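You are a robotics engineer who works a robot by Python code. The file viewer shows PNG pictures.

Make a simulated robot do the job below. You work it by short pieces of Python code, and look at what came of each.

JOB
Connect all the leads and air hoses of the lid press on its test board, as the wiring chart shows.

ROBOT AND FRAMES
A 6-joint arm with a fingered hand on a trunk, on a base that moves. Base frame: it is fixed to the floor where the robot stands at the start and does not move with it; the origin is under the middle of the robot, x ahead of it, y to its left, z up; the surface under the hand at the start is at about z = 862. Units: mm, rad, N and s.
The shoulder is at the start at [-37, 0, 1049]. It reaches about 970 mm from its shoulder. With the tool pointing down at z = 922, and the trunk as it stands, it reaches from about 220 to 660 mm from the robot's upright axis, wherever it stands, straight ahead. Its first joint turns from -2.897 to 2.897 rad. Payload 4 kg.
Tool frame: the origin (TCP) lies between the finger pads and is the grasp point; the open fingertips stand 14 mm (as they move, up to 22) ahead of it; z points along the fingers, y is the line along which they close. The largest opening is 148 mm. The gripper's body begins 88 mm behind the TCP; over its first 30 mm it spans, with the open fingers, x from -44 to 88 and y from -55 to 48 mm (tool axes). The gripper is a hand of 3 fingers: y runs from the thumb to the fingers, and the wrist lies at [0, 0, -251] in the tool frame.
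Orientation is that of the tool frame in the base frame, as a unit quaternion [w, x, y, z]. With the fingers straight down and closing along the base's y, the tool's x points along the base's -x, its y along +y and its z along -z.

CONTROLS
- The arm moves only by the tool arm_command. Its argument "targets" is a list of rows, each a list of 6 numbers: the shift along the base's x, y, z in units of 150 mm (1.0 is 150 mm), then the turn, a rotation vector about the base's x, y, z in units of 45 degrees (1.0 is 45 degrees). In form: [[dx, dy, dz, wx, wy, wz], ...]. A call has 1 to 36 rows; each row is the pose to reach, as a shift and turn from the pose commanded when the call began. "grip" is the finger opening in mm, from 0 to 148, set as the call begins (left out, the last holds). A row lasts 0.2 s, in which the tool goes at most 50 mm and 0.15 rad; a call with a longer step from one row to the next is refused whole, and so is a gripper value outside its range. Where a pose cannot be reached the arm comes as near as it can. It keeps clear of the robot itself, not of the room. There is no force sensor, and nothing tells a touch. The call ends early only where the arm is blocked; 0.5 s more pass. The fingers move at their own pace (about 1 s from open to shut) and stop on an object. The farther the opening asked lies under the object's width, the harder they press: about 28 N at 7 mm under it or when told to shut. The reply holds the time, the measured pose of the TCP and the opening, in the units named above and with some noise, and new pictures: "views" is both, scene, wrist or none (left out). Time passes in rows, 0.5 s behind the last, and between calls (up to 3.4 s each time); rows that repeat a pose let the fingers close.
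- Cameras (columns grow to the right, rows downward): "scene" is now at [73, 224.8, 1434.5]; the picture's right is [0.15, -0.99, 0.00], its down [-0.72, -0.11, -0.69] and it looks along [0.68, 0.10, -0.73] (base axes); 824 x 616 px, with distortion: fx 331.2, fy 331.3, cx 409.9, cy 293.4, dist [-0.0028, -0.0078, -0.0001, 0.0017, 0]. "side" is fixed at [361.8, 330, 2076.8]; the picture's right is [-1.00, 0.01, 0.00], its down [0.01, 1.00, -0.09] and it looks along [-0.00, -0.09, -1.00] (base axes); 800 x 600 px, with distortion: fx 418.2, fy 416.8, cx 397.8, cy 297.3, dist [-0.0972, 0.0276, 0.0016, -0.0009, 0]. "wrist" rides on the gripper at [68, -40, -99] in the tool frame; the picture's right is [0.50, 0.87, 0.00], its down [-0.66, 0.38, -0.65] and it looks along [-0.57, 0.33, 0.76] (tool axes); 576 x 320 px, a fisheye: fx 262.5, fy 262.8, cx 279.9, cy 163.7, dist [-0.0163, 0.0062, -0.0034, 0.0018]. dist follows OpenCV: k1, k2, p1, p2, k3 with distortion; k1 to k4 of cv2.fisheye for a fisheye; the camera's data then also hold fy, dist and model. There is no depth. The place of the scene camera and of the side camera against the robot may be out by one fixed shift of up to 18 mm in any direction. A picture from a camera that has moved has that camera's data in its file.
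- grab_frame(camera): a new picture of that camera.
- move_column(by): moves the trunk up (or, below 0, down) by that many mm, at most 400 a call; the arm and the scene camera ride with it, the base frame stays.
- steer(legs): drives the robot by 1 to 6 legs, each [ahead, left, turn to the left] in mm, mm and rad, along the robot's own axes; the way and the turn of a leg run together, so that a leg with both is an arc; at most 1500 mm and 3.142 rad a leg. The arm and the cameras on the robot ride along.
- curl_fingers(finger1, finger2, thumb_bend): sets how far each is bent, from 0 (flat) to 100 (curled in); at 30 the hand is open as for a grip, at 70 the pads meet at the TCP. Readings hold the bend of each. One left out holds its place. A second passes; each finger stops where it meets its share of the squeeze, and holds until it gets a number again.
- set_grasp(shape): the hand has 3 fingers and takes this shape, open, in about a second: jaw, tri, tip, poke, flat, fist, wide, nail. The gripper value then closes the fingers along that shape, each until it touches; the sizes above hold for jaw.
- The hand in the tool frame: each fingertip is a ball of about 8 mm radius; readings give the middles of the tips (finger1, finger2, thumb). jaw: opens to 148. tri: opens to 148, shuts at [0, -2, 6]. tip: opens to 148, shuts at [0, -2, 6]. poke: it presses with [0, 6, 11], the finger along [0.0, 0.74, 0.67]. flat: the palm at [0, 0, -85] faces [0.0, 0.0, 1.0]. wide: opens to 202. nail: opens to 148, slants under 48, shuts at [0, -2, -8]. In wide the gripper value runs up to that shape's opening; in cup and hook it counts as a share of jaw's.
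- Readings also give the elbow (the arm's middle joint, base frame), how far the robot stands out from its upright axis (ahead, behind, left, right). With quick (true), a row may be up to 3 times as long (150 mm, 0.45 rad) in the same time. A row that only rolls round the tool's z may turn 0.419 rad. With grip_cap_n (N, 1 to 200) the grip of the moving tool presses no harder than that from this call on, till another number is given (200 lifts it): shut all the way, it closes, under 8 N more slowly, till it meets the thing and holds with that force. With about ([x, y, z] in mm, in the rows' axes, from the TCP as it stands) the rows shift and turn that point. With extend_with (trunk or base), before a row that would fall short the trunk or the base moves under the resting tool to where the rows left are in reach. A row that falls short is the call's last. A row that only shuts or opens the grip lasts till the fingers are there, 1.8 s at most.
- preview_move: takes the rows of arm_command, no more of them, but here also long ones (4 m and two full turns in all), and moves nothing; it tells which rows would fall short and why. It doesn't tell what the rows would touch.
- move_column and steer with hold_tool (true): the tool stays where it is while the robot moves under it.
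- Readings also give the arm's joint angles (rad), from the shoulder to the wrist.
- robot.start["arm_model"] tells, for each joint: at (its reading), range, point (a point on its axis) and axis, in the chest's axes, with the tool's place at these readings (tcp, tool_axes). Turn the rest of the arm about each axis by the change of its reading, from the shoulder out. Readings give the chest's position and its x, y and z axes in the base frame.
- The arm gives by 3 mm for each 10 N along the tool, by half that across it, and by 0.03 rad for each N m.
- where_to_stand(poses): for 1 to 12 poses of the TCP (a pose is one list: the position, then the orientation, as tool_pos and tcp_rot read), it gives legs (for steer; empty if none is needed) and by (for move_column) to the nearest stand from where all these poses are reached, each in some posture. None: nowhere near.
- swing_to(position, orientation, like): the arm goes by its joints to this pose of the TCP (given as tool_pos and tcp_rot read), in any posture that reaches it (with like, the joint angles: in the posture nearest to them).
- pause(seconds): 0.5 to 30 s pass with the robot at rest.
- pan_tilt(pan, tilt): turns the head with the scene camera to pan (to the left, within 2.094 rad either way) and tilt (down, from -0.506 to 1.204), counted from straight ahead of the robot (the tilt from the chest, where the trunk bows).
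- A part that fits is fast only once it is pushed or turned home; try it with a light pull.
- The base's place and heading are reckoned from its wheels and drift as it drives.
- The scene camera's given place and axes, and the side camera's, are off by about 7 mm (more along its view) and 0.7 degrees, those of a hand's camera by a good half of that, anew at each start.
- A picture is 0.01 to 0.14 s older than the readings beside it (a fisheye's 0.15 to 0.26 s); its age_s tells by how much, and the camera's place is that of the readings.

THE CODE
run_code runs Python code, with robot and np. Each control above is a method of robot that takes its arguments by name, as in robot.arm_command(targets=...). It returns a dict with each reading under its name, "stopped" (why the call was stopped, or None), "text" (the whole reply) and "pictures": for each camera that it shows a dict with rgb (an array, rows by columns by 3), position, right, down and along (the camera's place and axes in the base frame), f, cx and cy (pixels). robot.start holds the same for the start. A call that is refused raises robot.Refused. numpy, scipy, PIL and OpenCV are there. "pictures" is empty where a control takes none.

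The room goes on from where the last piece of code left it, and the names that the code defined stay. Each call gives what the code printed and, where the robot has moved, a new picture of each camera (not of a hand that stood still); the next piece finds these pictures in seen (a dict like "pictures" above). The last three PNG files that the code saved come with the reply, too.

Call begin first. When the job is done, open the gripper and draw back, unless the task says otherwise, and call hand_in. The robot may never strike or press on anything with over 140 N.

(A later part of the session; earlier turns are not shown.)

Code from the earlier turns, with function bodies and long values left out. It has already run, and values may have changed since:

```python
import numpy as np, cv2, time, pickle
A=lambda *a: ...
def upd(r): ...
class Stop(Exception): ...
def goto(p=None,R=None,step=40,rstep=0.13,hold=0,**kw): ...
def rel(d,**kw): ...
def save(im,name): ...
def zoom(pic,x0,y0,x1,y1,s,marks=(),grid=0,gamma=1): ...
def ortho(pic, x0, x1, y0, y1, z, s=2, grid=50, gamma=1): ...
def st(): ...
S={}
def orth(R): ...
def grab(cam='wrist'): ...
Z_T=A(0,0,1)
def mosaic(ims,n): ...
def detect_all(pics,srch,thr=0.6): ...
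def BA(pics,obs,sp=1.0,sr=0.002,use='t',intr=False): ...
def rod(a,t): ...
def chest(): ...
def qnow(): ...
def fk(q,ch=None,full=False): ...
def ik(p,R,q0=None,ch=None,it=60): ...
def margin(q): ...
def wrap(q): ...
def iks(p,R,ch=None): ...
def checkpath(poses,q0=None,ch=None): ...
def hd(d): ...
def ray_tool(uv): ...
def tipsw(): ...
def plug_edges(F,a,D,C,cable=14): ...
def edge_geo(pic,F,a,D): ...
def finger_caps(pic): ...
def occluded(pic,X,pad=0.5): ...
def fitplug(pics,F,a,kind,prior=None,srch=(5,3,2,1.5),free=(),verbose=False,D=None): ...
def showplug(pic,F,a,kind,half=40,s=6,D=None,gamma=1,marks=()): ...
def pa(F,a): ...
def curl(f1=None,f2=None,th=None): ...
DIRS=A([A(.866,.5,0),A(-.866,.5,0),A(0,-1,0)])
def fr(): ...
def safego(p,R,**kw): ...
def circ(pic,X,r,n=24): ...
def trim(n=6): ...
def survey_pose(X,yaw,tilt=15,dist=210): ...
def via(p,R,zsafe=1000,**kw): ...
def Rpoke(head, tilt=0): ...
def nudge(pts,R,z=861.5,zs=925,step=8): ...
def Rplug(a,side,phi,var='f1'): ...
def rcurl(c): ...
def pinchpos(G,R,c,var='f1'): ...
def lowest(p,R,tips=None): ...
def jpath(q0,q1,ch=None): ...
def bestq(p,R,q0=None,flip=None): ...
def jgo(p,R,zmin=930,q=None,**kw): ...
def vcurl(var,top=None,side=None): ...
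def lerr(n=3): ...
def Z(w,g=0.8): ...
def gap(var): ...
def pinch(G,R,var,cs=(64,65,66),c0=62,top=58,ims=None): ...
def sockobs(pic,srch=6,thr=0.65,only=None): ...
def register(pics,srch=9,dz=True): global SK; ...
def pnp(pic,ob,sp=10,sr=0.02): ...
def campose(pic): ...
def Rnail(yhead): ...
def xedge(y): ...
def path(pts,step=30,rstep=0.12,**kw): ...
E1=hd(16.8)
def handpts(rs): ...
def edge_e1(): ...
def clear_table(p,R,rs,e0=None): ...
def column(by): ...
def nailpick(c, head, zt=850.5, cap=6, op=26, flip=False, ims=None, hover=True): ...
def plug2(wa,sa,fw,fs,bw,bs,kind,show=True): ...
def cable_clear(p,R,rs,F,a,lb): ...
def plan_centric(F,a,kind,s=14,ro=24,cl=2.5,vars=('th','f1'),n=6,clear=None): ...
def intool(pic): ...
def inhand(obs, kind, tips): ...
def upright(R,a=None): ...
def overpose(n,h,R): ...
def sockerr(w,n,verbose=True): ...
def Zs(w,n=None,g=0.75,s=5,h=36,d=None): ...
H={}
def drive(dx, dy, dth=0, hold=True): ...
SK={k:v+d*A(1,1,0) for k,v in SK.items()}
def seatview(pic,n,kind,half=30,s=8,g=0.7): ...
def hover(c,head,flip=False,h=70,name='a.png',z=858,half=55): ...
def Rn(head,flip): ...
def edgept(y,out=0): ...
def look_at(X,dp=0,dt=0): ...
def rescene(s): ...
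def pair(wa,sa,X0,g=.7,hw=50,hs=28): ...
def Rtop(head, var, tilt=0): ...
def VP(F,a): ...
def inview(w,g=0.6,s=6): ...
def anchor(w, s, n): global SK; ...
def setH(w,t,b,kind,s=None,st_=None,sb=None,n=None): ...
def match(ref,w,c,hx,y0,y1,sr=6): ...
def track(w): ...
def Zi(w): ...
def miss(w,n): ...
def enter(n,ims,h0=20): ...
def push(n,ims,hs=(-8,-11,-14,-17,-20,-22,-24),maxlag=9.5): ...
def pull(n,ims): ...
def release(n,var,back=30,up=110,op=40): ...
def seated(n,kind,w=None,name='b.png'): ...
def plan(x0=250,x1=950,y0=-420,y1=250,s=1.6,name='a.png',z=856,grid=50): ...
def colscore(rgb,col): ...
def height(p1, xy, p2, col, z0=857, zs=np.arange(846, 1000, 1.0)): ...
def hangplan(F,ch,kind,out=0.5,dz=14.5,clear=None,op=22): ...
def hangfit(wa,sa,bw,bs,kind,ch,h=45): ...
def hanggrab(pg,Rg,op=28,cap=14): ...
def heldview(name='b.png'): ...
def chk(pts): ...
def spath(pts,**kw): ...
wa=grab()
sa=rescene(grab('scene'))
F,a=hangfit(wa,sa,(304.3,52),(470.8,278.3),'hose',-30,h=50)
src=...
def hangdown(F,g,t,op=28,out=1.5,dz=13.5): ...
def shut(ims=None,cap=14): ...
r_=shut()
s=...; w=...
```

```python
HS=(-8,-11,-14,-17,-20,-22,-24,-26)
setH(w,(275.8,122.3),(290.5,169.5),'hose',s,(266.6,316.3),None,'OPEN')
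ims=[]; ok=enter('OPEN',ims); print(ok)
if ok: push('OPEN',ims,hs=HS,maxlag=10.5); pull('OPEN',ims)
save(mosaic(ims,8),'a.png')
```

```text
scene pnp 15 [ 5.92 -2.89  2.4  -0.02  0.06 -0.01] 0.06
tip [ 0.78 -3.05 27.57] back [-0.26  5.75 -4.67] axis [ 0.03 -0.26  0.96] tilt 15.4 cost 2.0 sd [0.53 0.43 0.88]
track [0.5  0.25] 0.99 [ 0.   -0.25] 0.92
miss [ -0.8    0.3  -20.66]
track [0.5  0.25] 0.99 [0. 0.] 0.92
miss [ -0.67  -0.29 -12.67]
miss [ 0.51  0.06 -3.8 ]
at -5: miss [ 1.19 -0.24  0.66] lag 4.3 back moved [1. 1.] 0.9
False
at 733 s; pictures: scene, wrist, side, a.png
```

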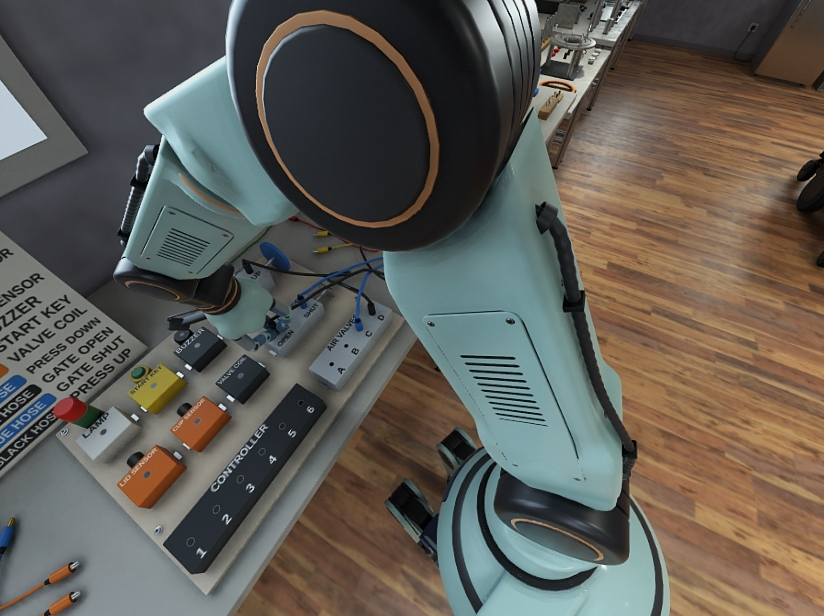

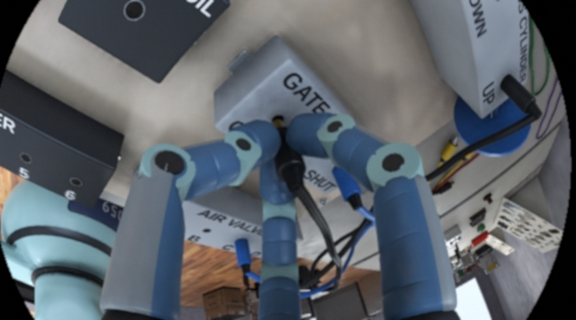

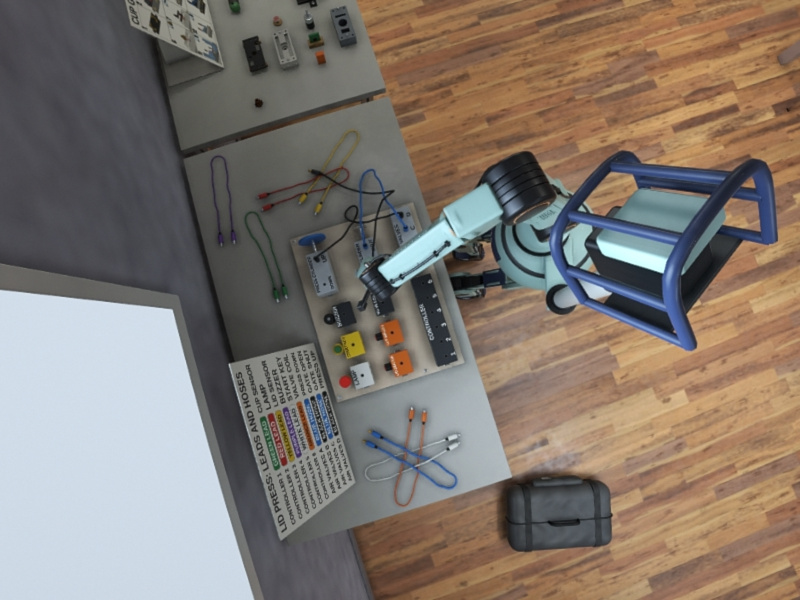

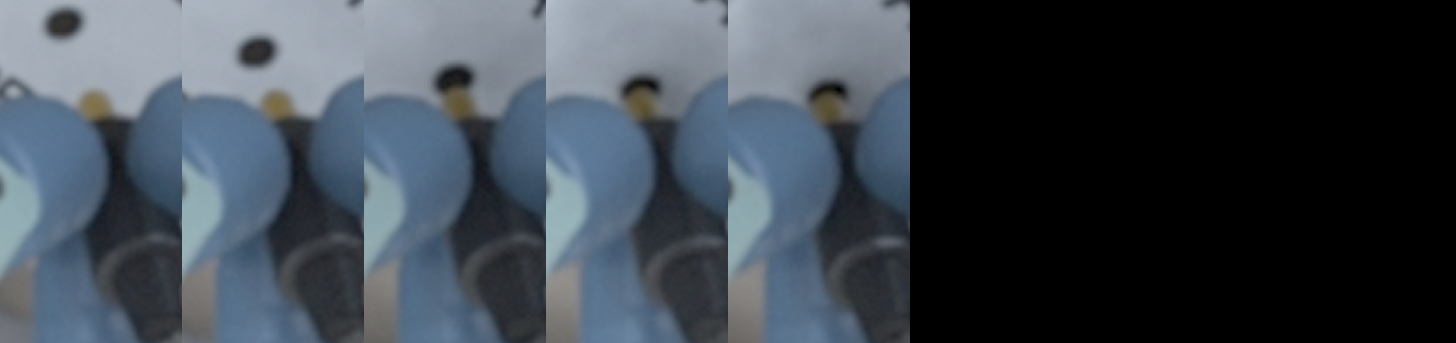

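```python
src='''
def retry(n,ims,d=None):
    if d is None: d=miss(grab(),n)[:2]
    goto([*H['xy'],H['z0']+2.5],step=3,hold=1); H['xy']=H['xy']+A(d)
    goto([*H['xy'],H['z0']+2.5],hold=1); w=grab(); ims.append(Zi(w)); print('miss',miss(w,n))
    goto([*H['xy'],H['z0']-2],step=2,hold=1); ims.append(Zi(grab()))
    goto([*H['xy'],H['z0']-5.5],step=2,hold=2); w=grab(); ims.append(Zi(w)); m=miss(w,n); db,sb=match(H['ref'],w,H['b'],13,-14,4)
    print('at -5: miss',m,'lag %.1f'%((S['p']-S['cp'])[2]-H['e0']),'back moved',db,round(sb,2))
    return m is not None and m[2]>2.8 and np.abs(db).max()<5
'''
exec(src); open('lib16.py','a').write(src)
ims=[]; ok=retry('OPEN',ims,(1.3,-0.3)); print(ok)
if ok: push('OPEN',ims,hs=HS,maxlag=10.5); pull('OPEN',ims)
save(mosaic(ims,8),'a.png')
```

```text
miss [ 2.04  1.53 -1.42]
at -5: miss [ 0.13 -0.71  3.68] lag 2.1 back moved [0.75 1.  ] 0.88
True
-8 lag 2.5 hand depth 5.5 slip [0.75 1.5 ] 0.87
-11 lag 3.9 hand depth 7.2 slip [1.25 2.  ] 0.87
-14 lag 4.9 hand depth 8.4 slip [1.75 2.25] 0.88
-17 lag 5.4 hand depth 11.2 slip [2.25 3.25] 0.89
-20 lag 5.0 hand depth 13.9 slip [2.5 4. ] 0.86
-22 lag 6.8 hand depth 14.4 slip [3.   4.75] 0.87
-24 lag 9.6 hand depth 14.7 slip [3.25 5.  ] 0.86
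-26 lag 9.9 hand depth 15.5 slip [4.25 6.25] 0.84
pull 0.5 lag 2.4 hand depth 13.6
pull 3.0 lag 0.4 hand depth 12.7
pull 0.5 lag 2.5 hand depth 13.0
at 744 s; pictures: scene, wrist, side, a.png
```

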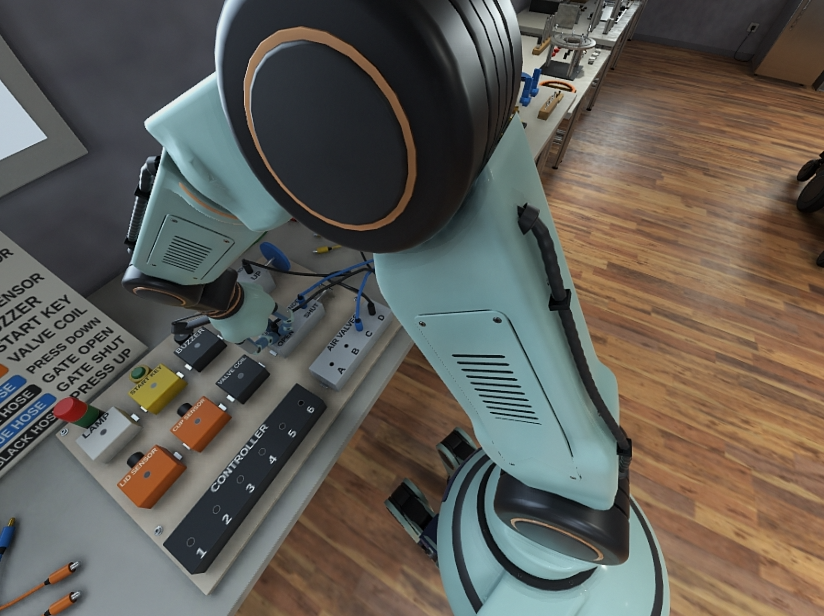

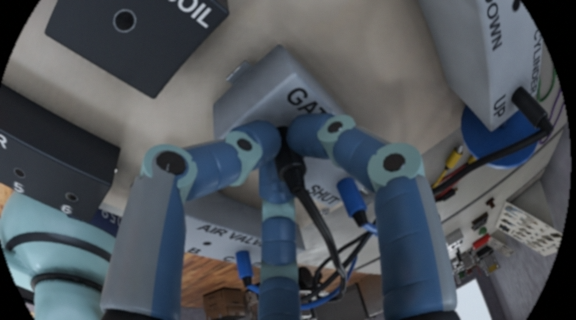

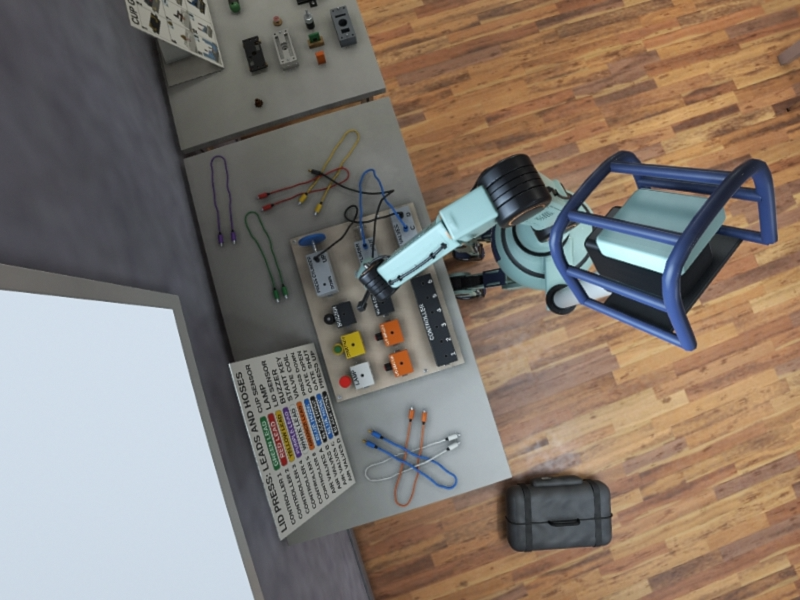

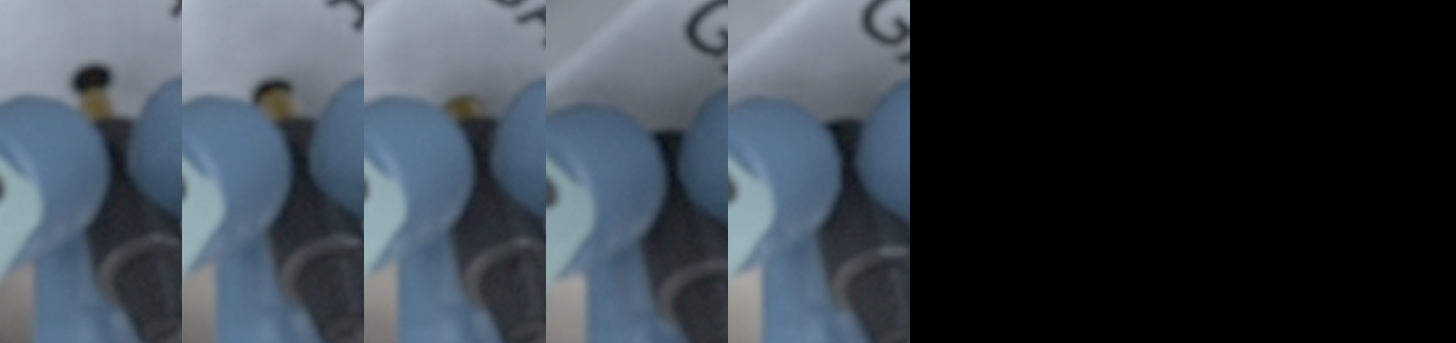

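```python
release('OPEN','th',back=15,up=65,op=34); goto(grip=90,hold=4); seated('OPEN','hose')
rel([0,0,80])
p,R=survey_pose(A(540,-150,855),180,22,290)
jgo(p,R,zmin=985,grip=148,hold=3); w=grab(); S['w1']=w
save(ortho(w,340,700,-340,60,856,2.8,20,gamma=0.7),'a.png'); st()
```

```text
scene pnp 14 [ 5.85 -2.83  2.28  0.03  0.1  -0.04] 0.06
OPEN front face above the top: 2.2 mm
p [ 563.3 -152.  1023.2] err [ 0.2  -2.32  1.8 ] rerr [0.27 0.07 0.31] q [0.377, 0.297, 0.0, 1.531, 0.281, 0.805, 1.576] tips [[71.6, 40.3, 6.5], [-70.1, 40.7, 5.6], [-0.5, -82.2, 5.6]] t 754.1
at 754 s; pictures: scene, wrist, side, b.png, a.png
```

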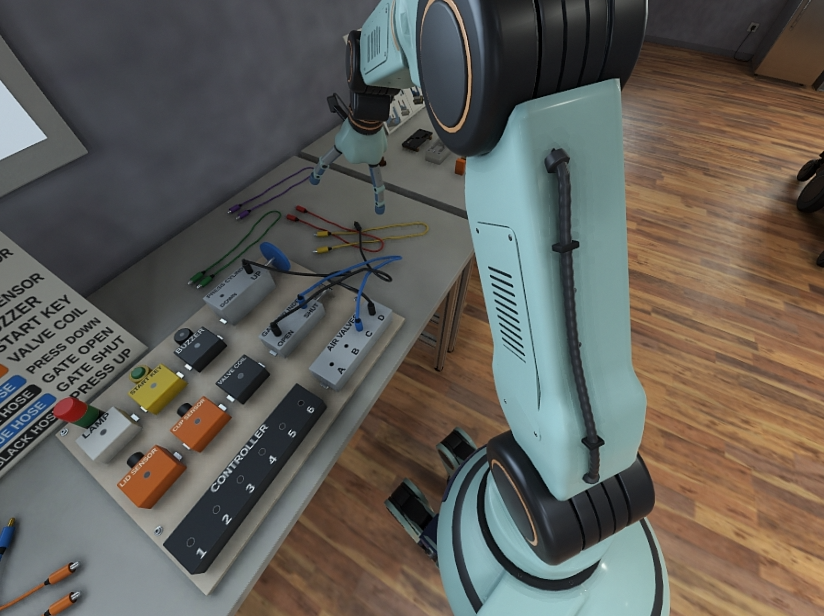

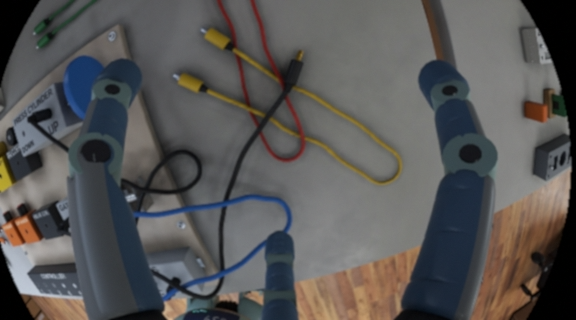

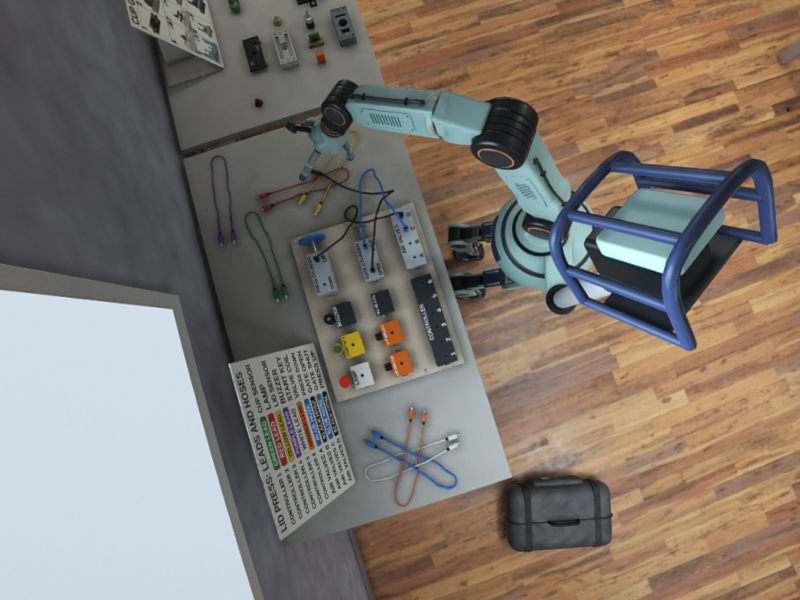

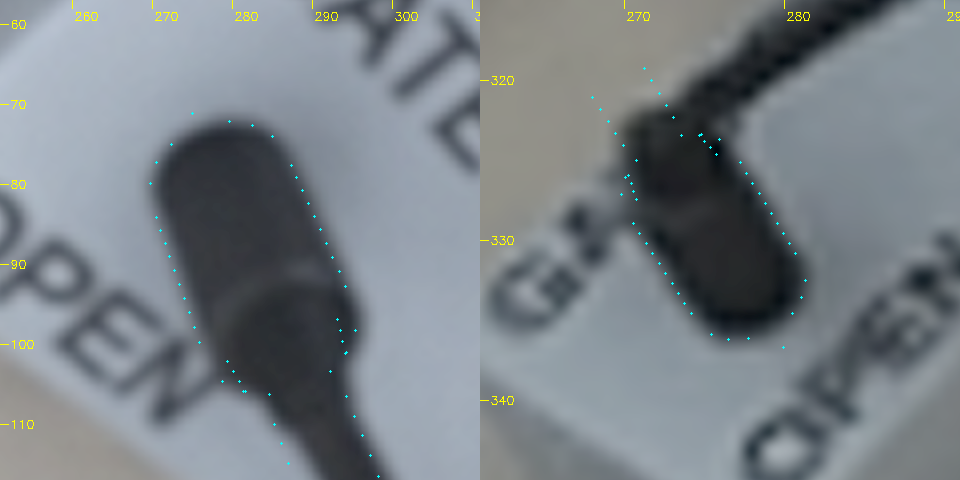

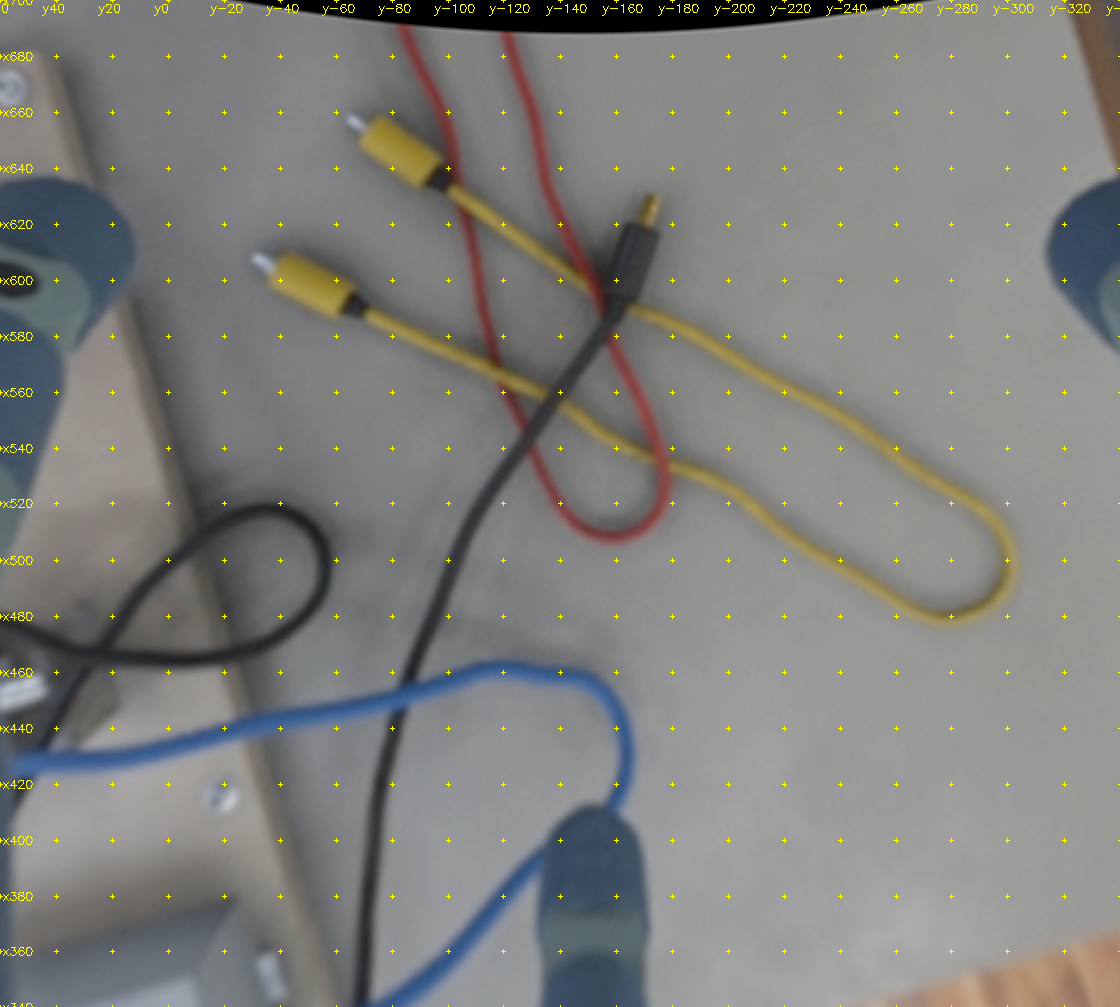

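```python
s=rescene(grab('scene'))
for xy in [(560,-138),(540,-124),(520,-112),(500,-102),(480,-95),(440,-81),(400,-75)]: print(xy,[h for h in height(w,xy,s,'black') if h[0][2]<900])
for xy in [(445,-50),(457,-100),(460,-140),(430,-165),(380,-120)]: print('blue',xy,height(w,xy,s,'blue'))
for fl in (False,True): print(fl,iks(A(515,-110,850),Rn(-28,fl))[:1])
```

```text
scene pnp 15 [ 6.1  -3.41  2.52 -0.21  0.04 -0.02] 0.06
(560, -138) [([559.4, -137.8, 853.0], 83), ([560.3, -138.1, 859.0], 88), ([561.1, -138.4, 865.0], 91), ([562.1, -138.7, 872.0], 90), ([563.7, -139.3, 883.0], 86), ([564.4, -139.5, 888.0], 100), ([565.1, -139.8, 893.0], 94)]
(540, -124) [([539.6, -123.8, 855.0], 80), ([542.8, -125.3, 870.0], 94), ([547.9, -127.7, 894.0], 64), ([548.9, -128.2, 899.0], 77)]
(520, -112) [([518.9, -111.4, 853.0], 91), ([520.6, -112.3, 859.0], 98), ([524.0, -114.0, 871.0], 83), ([524.5, -114.3, 873.0], 83), ([528.2, -116.1, 886.0], 93)]
(500, -102) [([497.5, -100.8, 850.0], 51), ([504.6, -104.3, 870.0], 99), ([505.3, -104.7, 872.0], 98), ([511.0, -107.5, 888.0], 76)]
(480, -95) [([478.3, -94.2, 853.0], 86), ([483.0, -96.4, 864.0], 81), ([487.2, -98.4, 874.0], 95), ([497.4, -103.3, 898.0], 76)]
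(440, -81) [([451.9, -86.3, 878.0], 85), ([454.1, -87.3, 882.0], 94), ([460.4, -90.0, 893.0], 57)]
(400, -75) [([422.6, -83.7, 889.0], 90), ([425.4, -84.8, 893.0], 90)]
blue (445, -50) [([442.3, -48.2, 852.0], 88), ([466.9, -64.4, 897.0], 68)]
blue (457, -100) [([461.0, -101.5, 865.0], 41), ([469.6, -104.6, 882.0], 57)]
blue (460, -140) [([460.5, -140.0, 858.0], 61), ([465.9, -140.5, 869.0], 50)]
blue (430, -165) [([439.0, -164.3, 872.0], 55), ([501.5, -159.6, 976.0], 37)]
blue (380, -120) [([420.4, -125.9, 909.0], 65)]
False [array([ 0.25,  0.56,  1.56,  0.06,  0.85, -1.37])]
True [array([0.25, 0.56, 1.56, 0.06, 0.85, 1.77])]
at 754 s; pictures: none, as the robot has not moved
```

```python
upd(robot.set_grasp(shape='nail')); goto(grip=60)
R=Rn(-25,True); jgo(A(585,-150,965),R,zmin=930,hold=3); w2=grab()
save(ortho(w2,470,670,-240,-40,857,5,20,gamma=0.7),'a.png')
for xy in [(608,-165),(560,-138),(540,-124),(520,-112),(500,-102)]: print(xy,[h for h in height(w,xy,w2,'black') if h[0][2]<900])
```

```text
(608, -165) [([608.1, -165.1, 855.0], 74), ([607.9, -164.8, 861.0], 74), ([607.3, -163.9, 882.0], 69), ([607.2, -163.7, 886.0], 70), ([607.0, -163.4, 893.0], 71), ([606.9, -163.2, 896.0], 71)]
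(560, -138) [([558.9, -137.6, 849.0], 56), ([561.0, -138.3, 864.0], 85)]
(540, -124) [([543.0, -125.4, 871.0], 83)]
(520, -112) [([523.7, -113.8, 870.0], 83)]
(500, -102) [([504.2, -104.1, 869.0], 76), ([505.3, -104.7, 872.0], 75), ([508.8, -106.4, 882.0], 68), ([510.6, -107.3, 887.0], 66)]
at 758 s; pictures: scene, wrist, side, a.png
```

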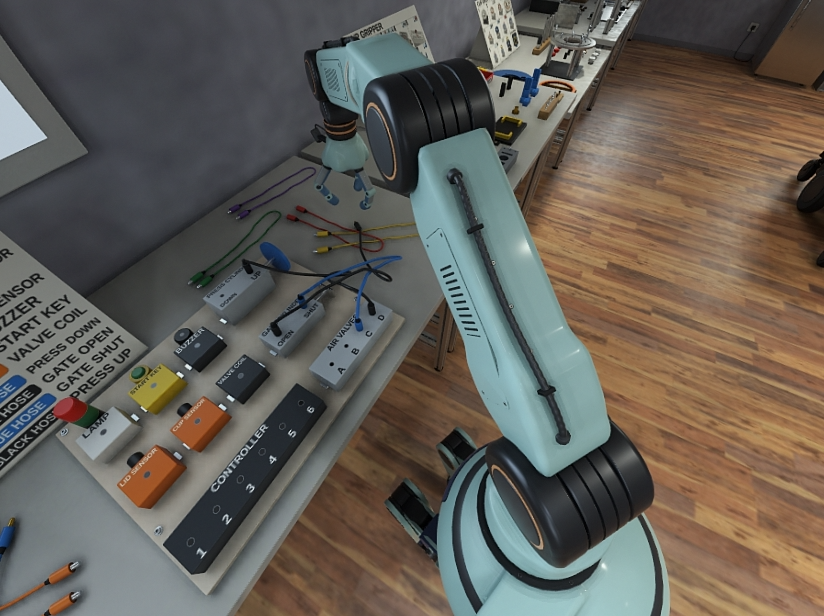

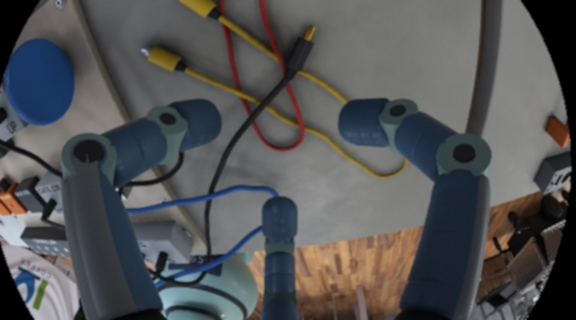

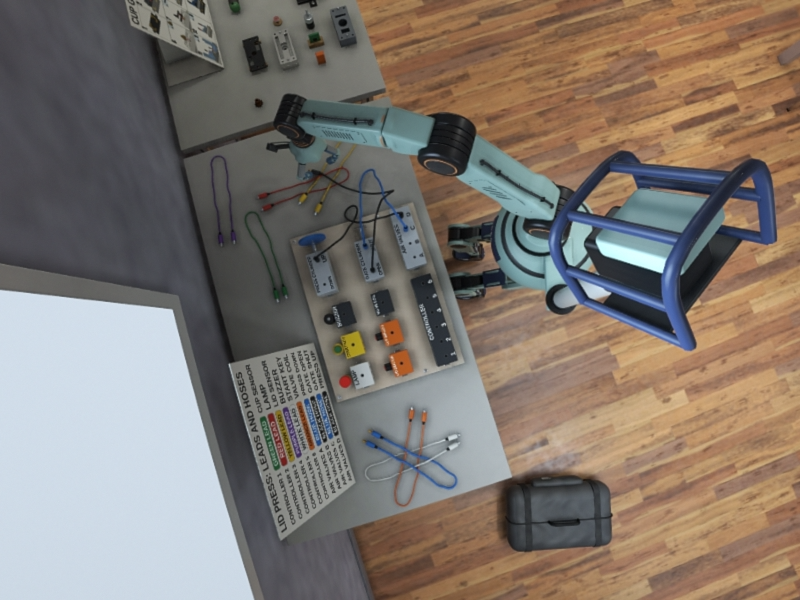

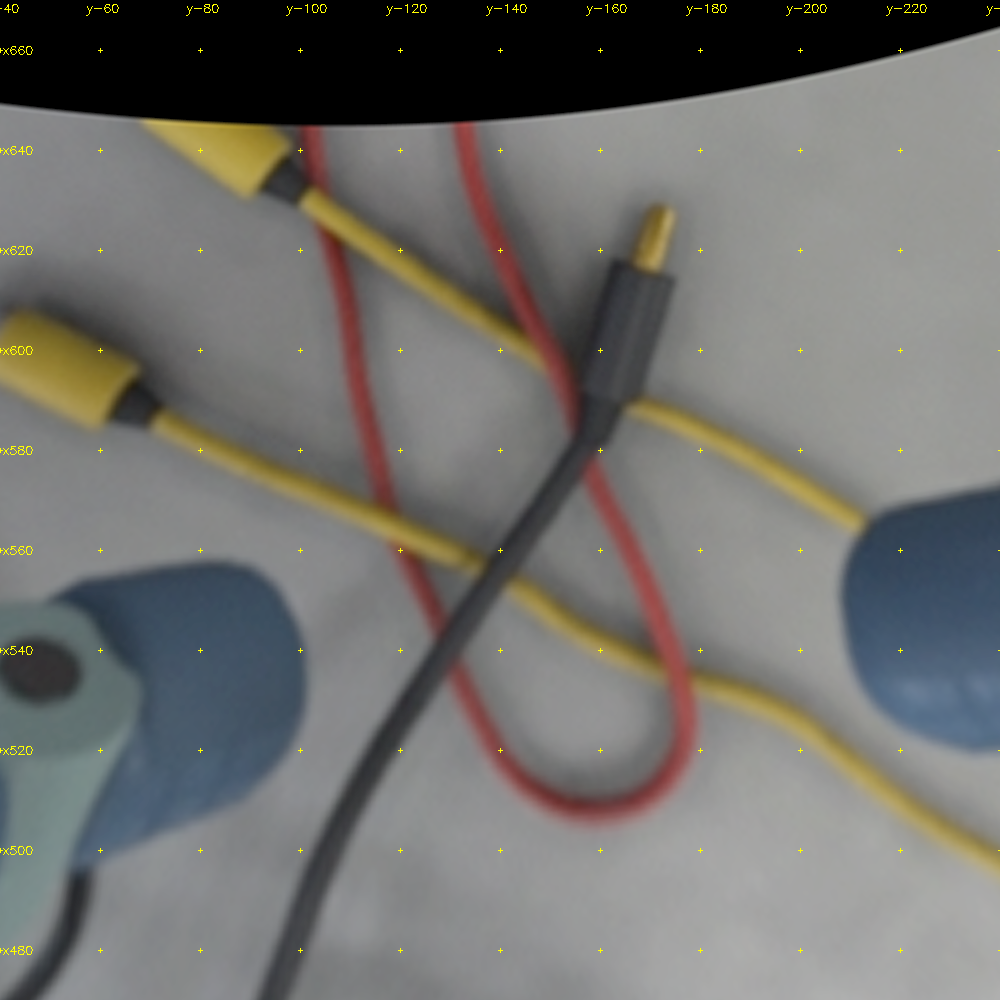

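```python
goto(grip=22,hold=2); jgo(A(550,-131,930),Rn(-35,False),zmin=900,hold=2); w3=grab()
for xy in [(560,-138),(550,-131),(540,-124)]: print(xy,[h for h in height(w,xy,w3,'black') if h[0][2]<900])
ims=[]; nailpick((551.5,-131.5),-35,zt=858.5,flip=False,op=22,cap=7,ims=ims)
rel([0,0,14],step=6,hold=1); ims.append(Z(grab())); fr()
save(mosaic(ims,3),'a.png')
```

```text
(560, -138) [([559.4, -137.8, 853.0], 71), ([561.1, -138.4, 865.0], 82), ([565.3, -139.8, 894.0], 44)]
(550, -131) [([549.1, -130.6, 852.0], 73), ([550.7, -131.3, 861.0], 80), ([551.4, -131.6, 865.0], 80)]
(540, -124) [([539.6, -123.8, 855.0], 76), ([541.1, -124.5, 862.0], 86), ([541.5, -124.7, 864.0], 85), ([544.7, -126.2, 879.0], 58)]
e [-0.15 -1.39  0.43] down [ 1.32  0.71 -0.5 ]
r [18.69 19.07 19.4 ] z [-7.4 -7.9 -8.2] bend [70.0, 70.0, 58.0] world z [865.46 865.92 866.13]
width 2.9
r [11.03 12.09 10.9 ] z [-7.4 -7.5 -7. ] bend [72.0, 72.0, 63.0] world z [865.83 865.91 865.36]
r [11.03 12.09 10.9 ] z [-7.4 -7.5 -7. ] bend [72.0, 72.0, 63.0] world z [878.33 878.41 877.86]
at 773 s; pictures: scene, wrist, side, a.png
```

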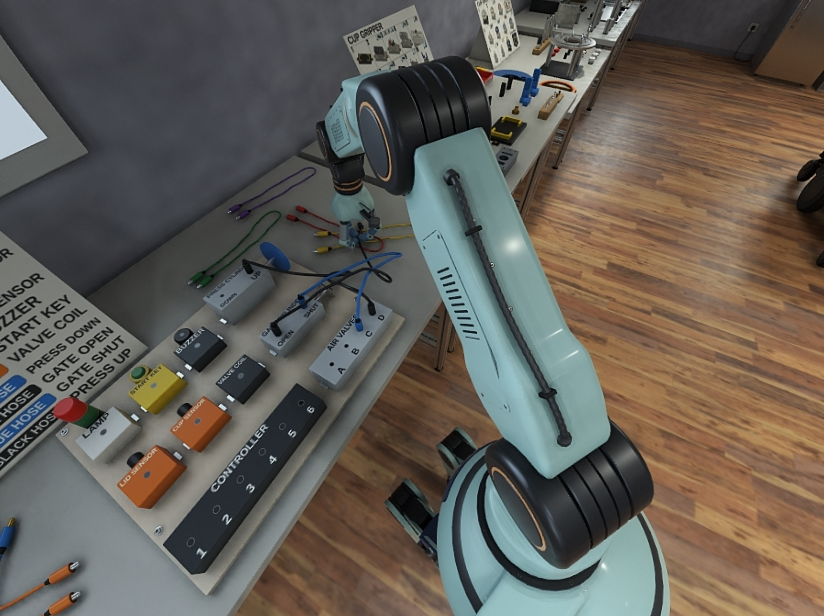

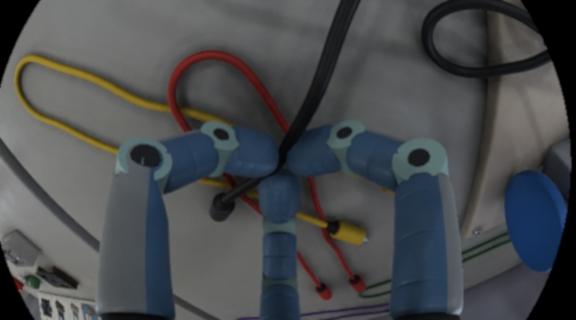

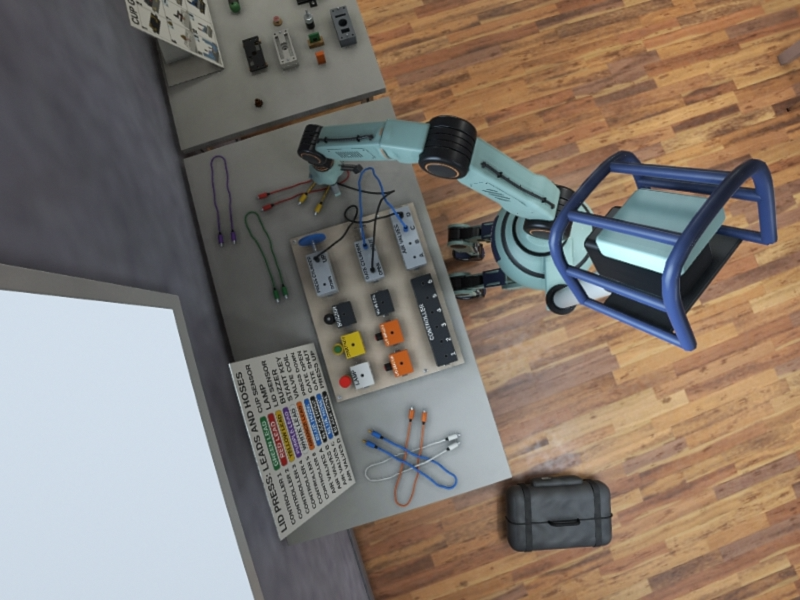

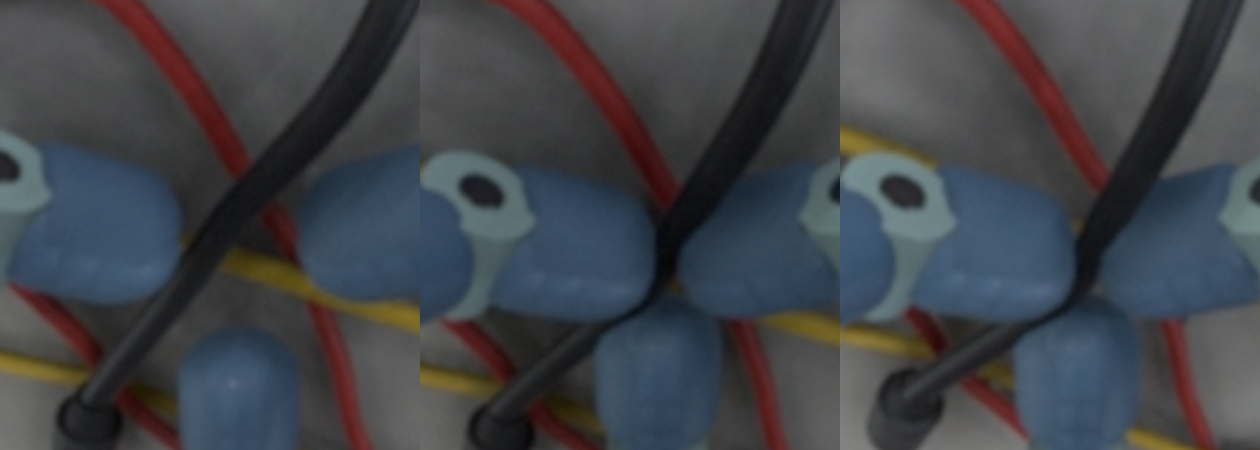

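```python
pe=edgept(-185,14)
spath([(A(550,-135,908),Rn(-35,False)),(A(520,-205,908),Rn(-60,False)),(A(450,-245,905),Rn(-92,False)),(A(370,-240,905),Rn(-125,False)),(pe+A(10,-10,905),Rn(-145,False))],step=16,rstep=0.1)
goto(pe+A(0,0,862),Rn(-150,False),step=12,hold=2); fr()
s=rescene(grab('scene')); save(zoom(s,250,220,500,370,4,grid=20,gamma=0.7),'a.png')
```

```text
path True 0.45 0.11 q1min 0.17 [0.62 0.17 2.11 0.16 0.72 0.23]
r [11.97 11.49  8.9 ] z [-7.4 -6.8 -7.3] bend [73.0, 73.0, 63.0] world z [871.81 871.22 871.68]
scene pnp 15 [ 5.85 -3.13  2.59 -0.15  0.03 -0.04] 0.06
at 780 s; pictures: scene, wrist, side, a.png
```

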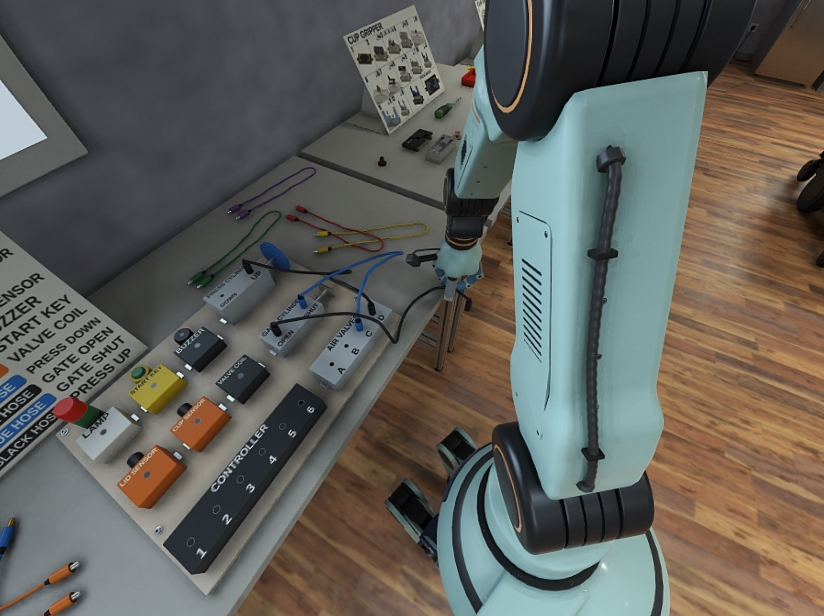

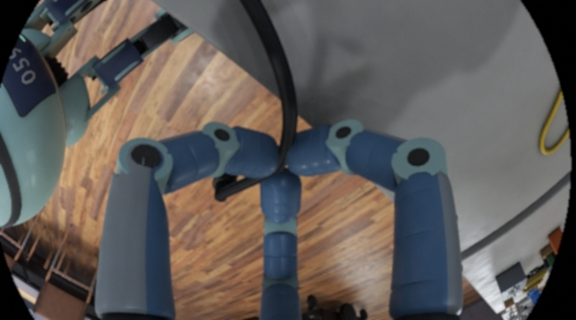

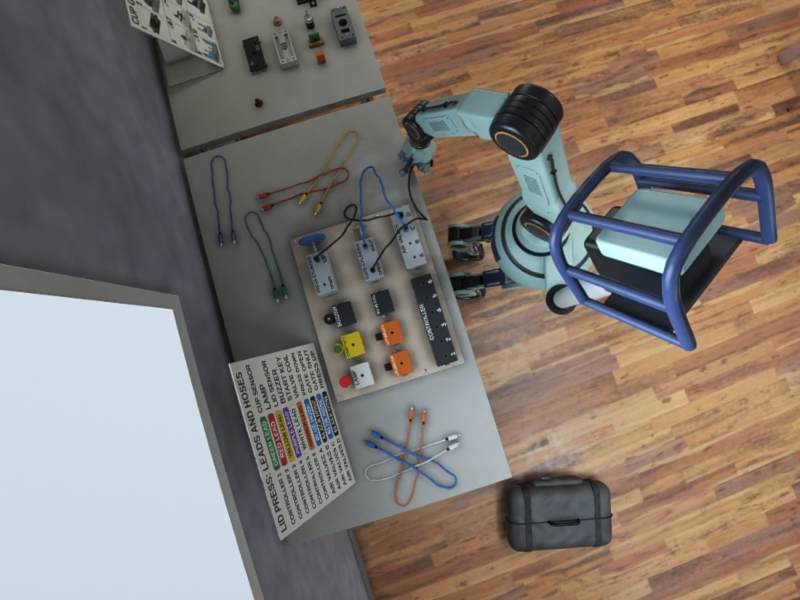

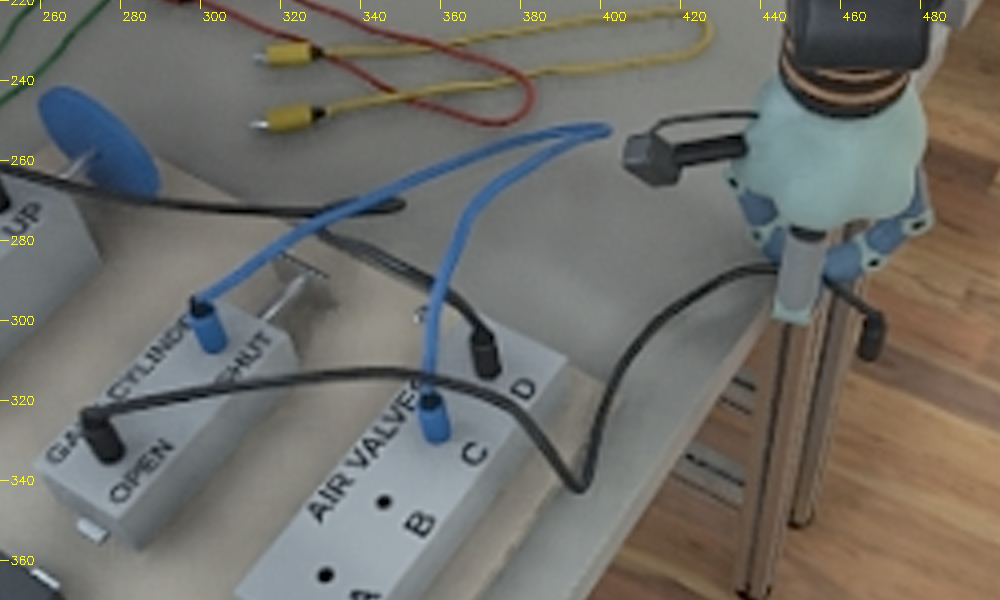

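```python
spath([(pe+A(0,0,930),Rn(-140,False)),(A(380,-190,1080),Rn(-110,False)),(A(500,-160,1130),Rn(-90,False)),(A(560,-160,1110),Rn(-80,False))],step=18,rstep=0.1); goto(hold=3); fr()
s=rescene(grab('scene')); save(zoom(s,230,150,480,370,4,grid=20,gamma=0.7),'a.png')
```

```text
path True 0.37 0.18 q1min 0.06 [ 0.34  0.56  0.78  0.06  1.63 -0.5 ]
r [11.97 11.49  8.9 ] z [-7.4 -6.8 -7.3] bend [73.0, 73.0, 63.0] world z [1118.79 1118.18 1118.72]
scene pnp 15 [ 5.83 -3.1   2.42 -0.11  0.09 -0.05] 0.06
at 790 s; pictures: scene, wrist, side, a.png
```

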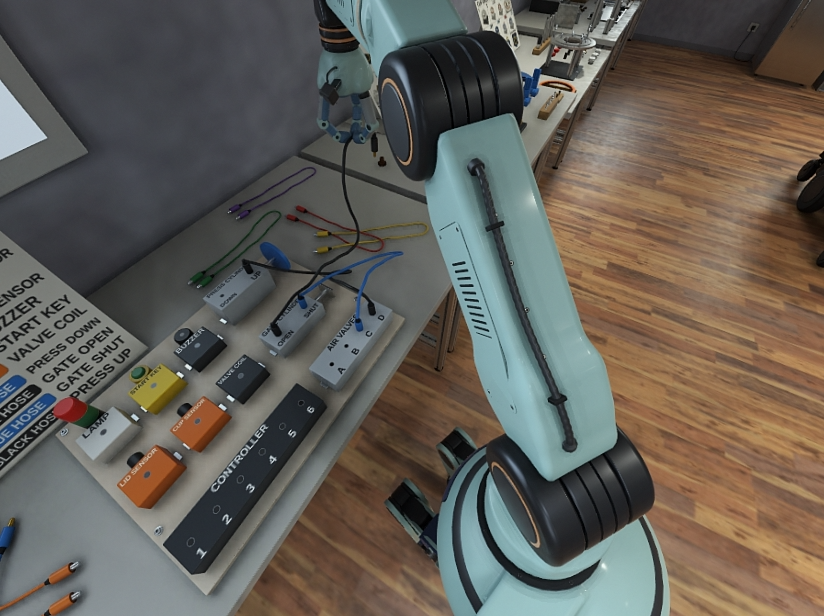

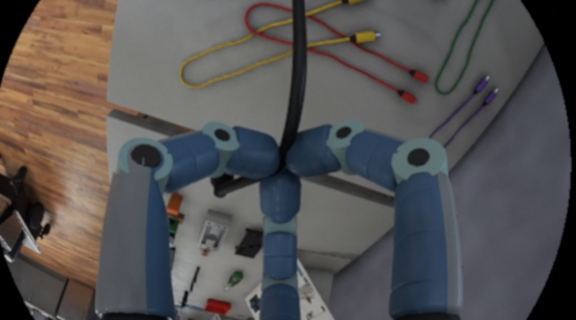

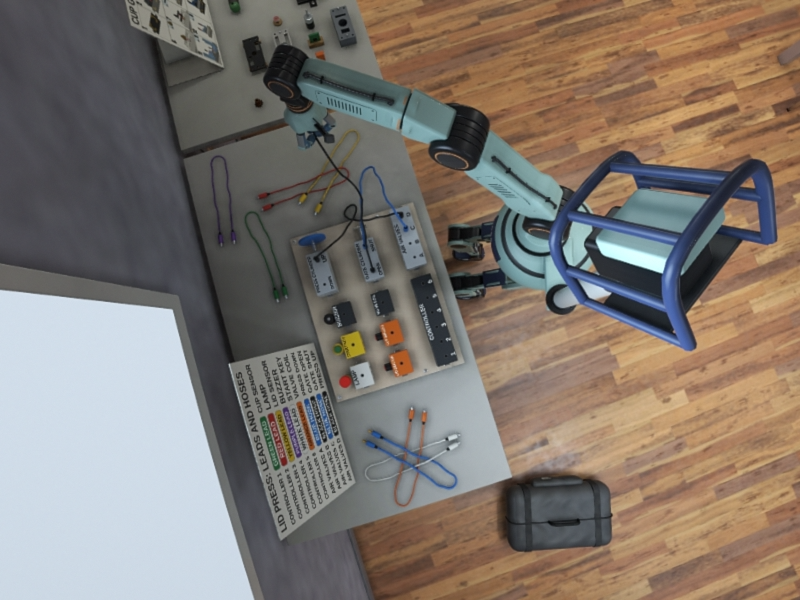

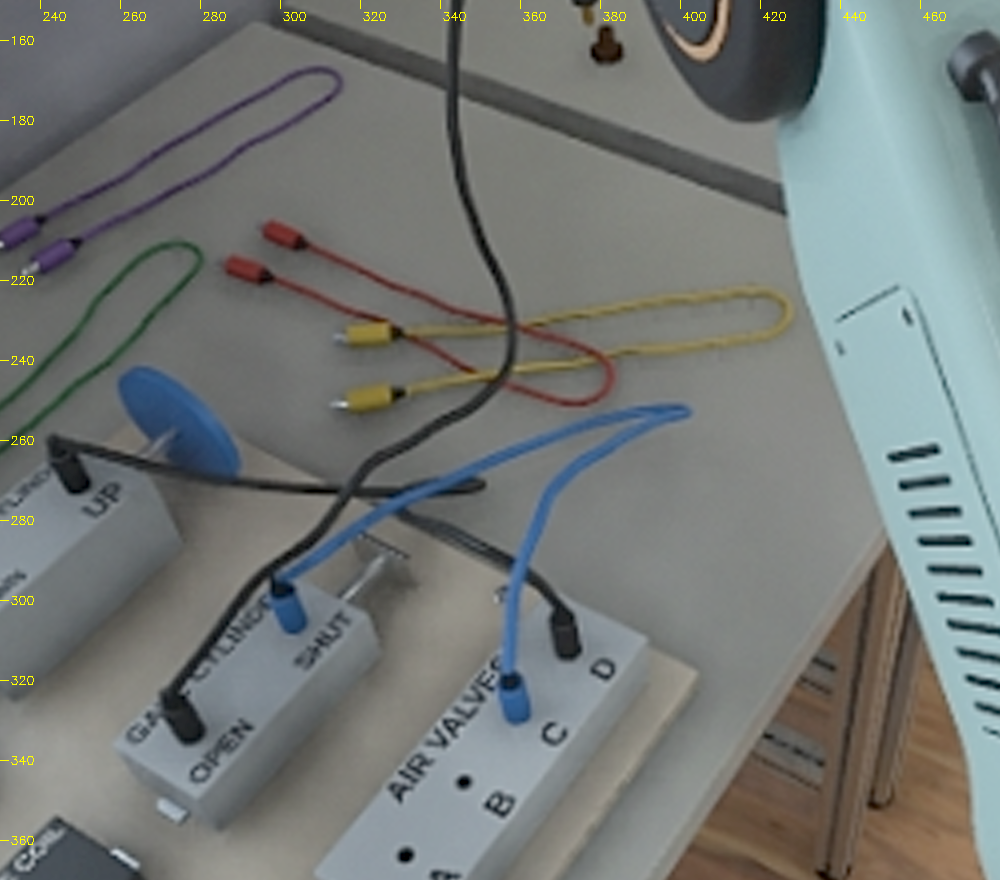

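```python
pe=edgept(-165,16)
spath([(A(550,-170,1020),Rn(-100,False)),(A(460,-180,990),Rn(-135,False)),(A(370,-175,960),Rn(-160,False)),(pe+A(5,0,920),Rn(-168,False))],step=16,rstep=0.1)
goto(pe+A(0,0,862),Rn(-168,False),step=12,hold=2); fr()
s=rescene(grab('scene')); save(zoom(s,250,220,500,370,4,grid=20,gamma=0.7),'a.png')
```

```text
path True 0.38 0.14 q1min 0.08 [0.58 0.08 2.19 0.15 0.73 0.68]
r [11.97 11.49  8.9 ] z [-7.4 -6.8 -7.3] bend [73.0, 73.0, 63.0] world z [871.47 870.95 871.39]
scene pnp 15 [ 5.96 -3.25  2.52 -0.19  0.01 -0.08] 0.06
at 801 s; pictures: scene, wrist, side, a.png
```

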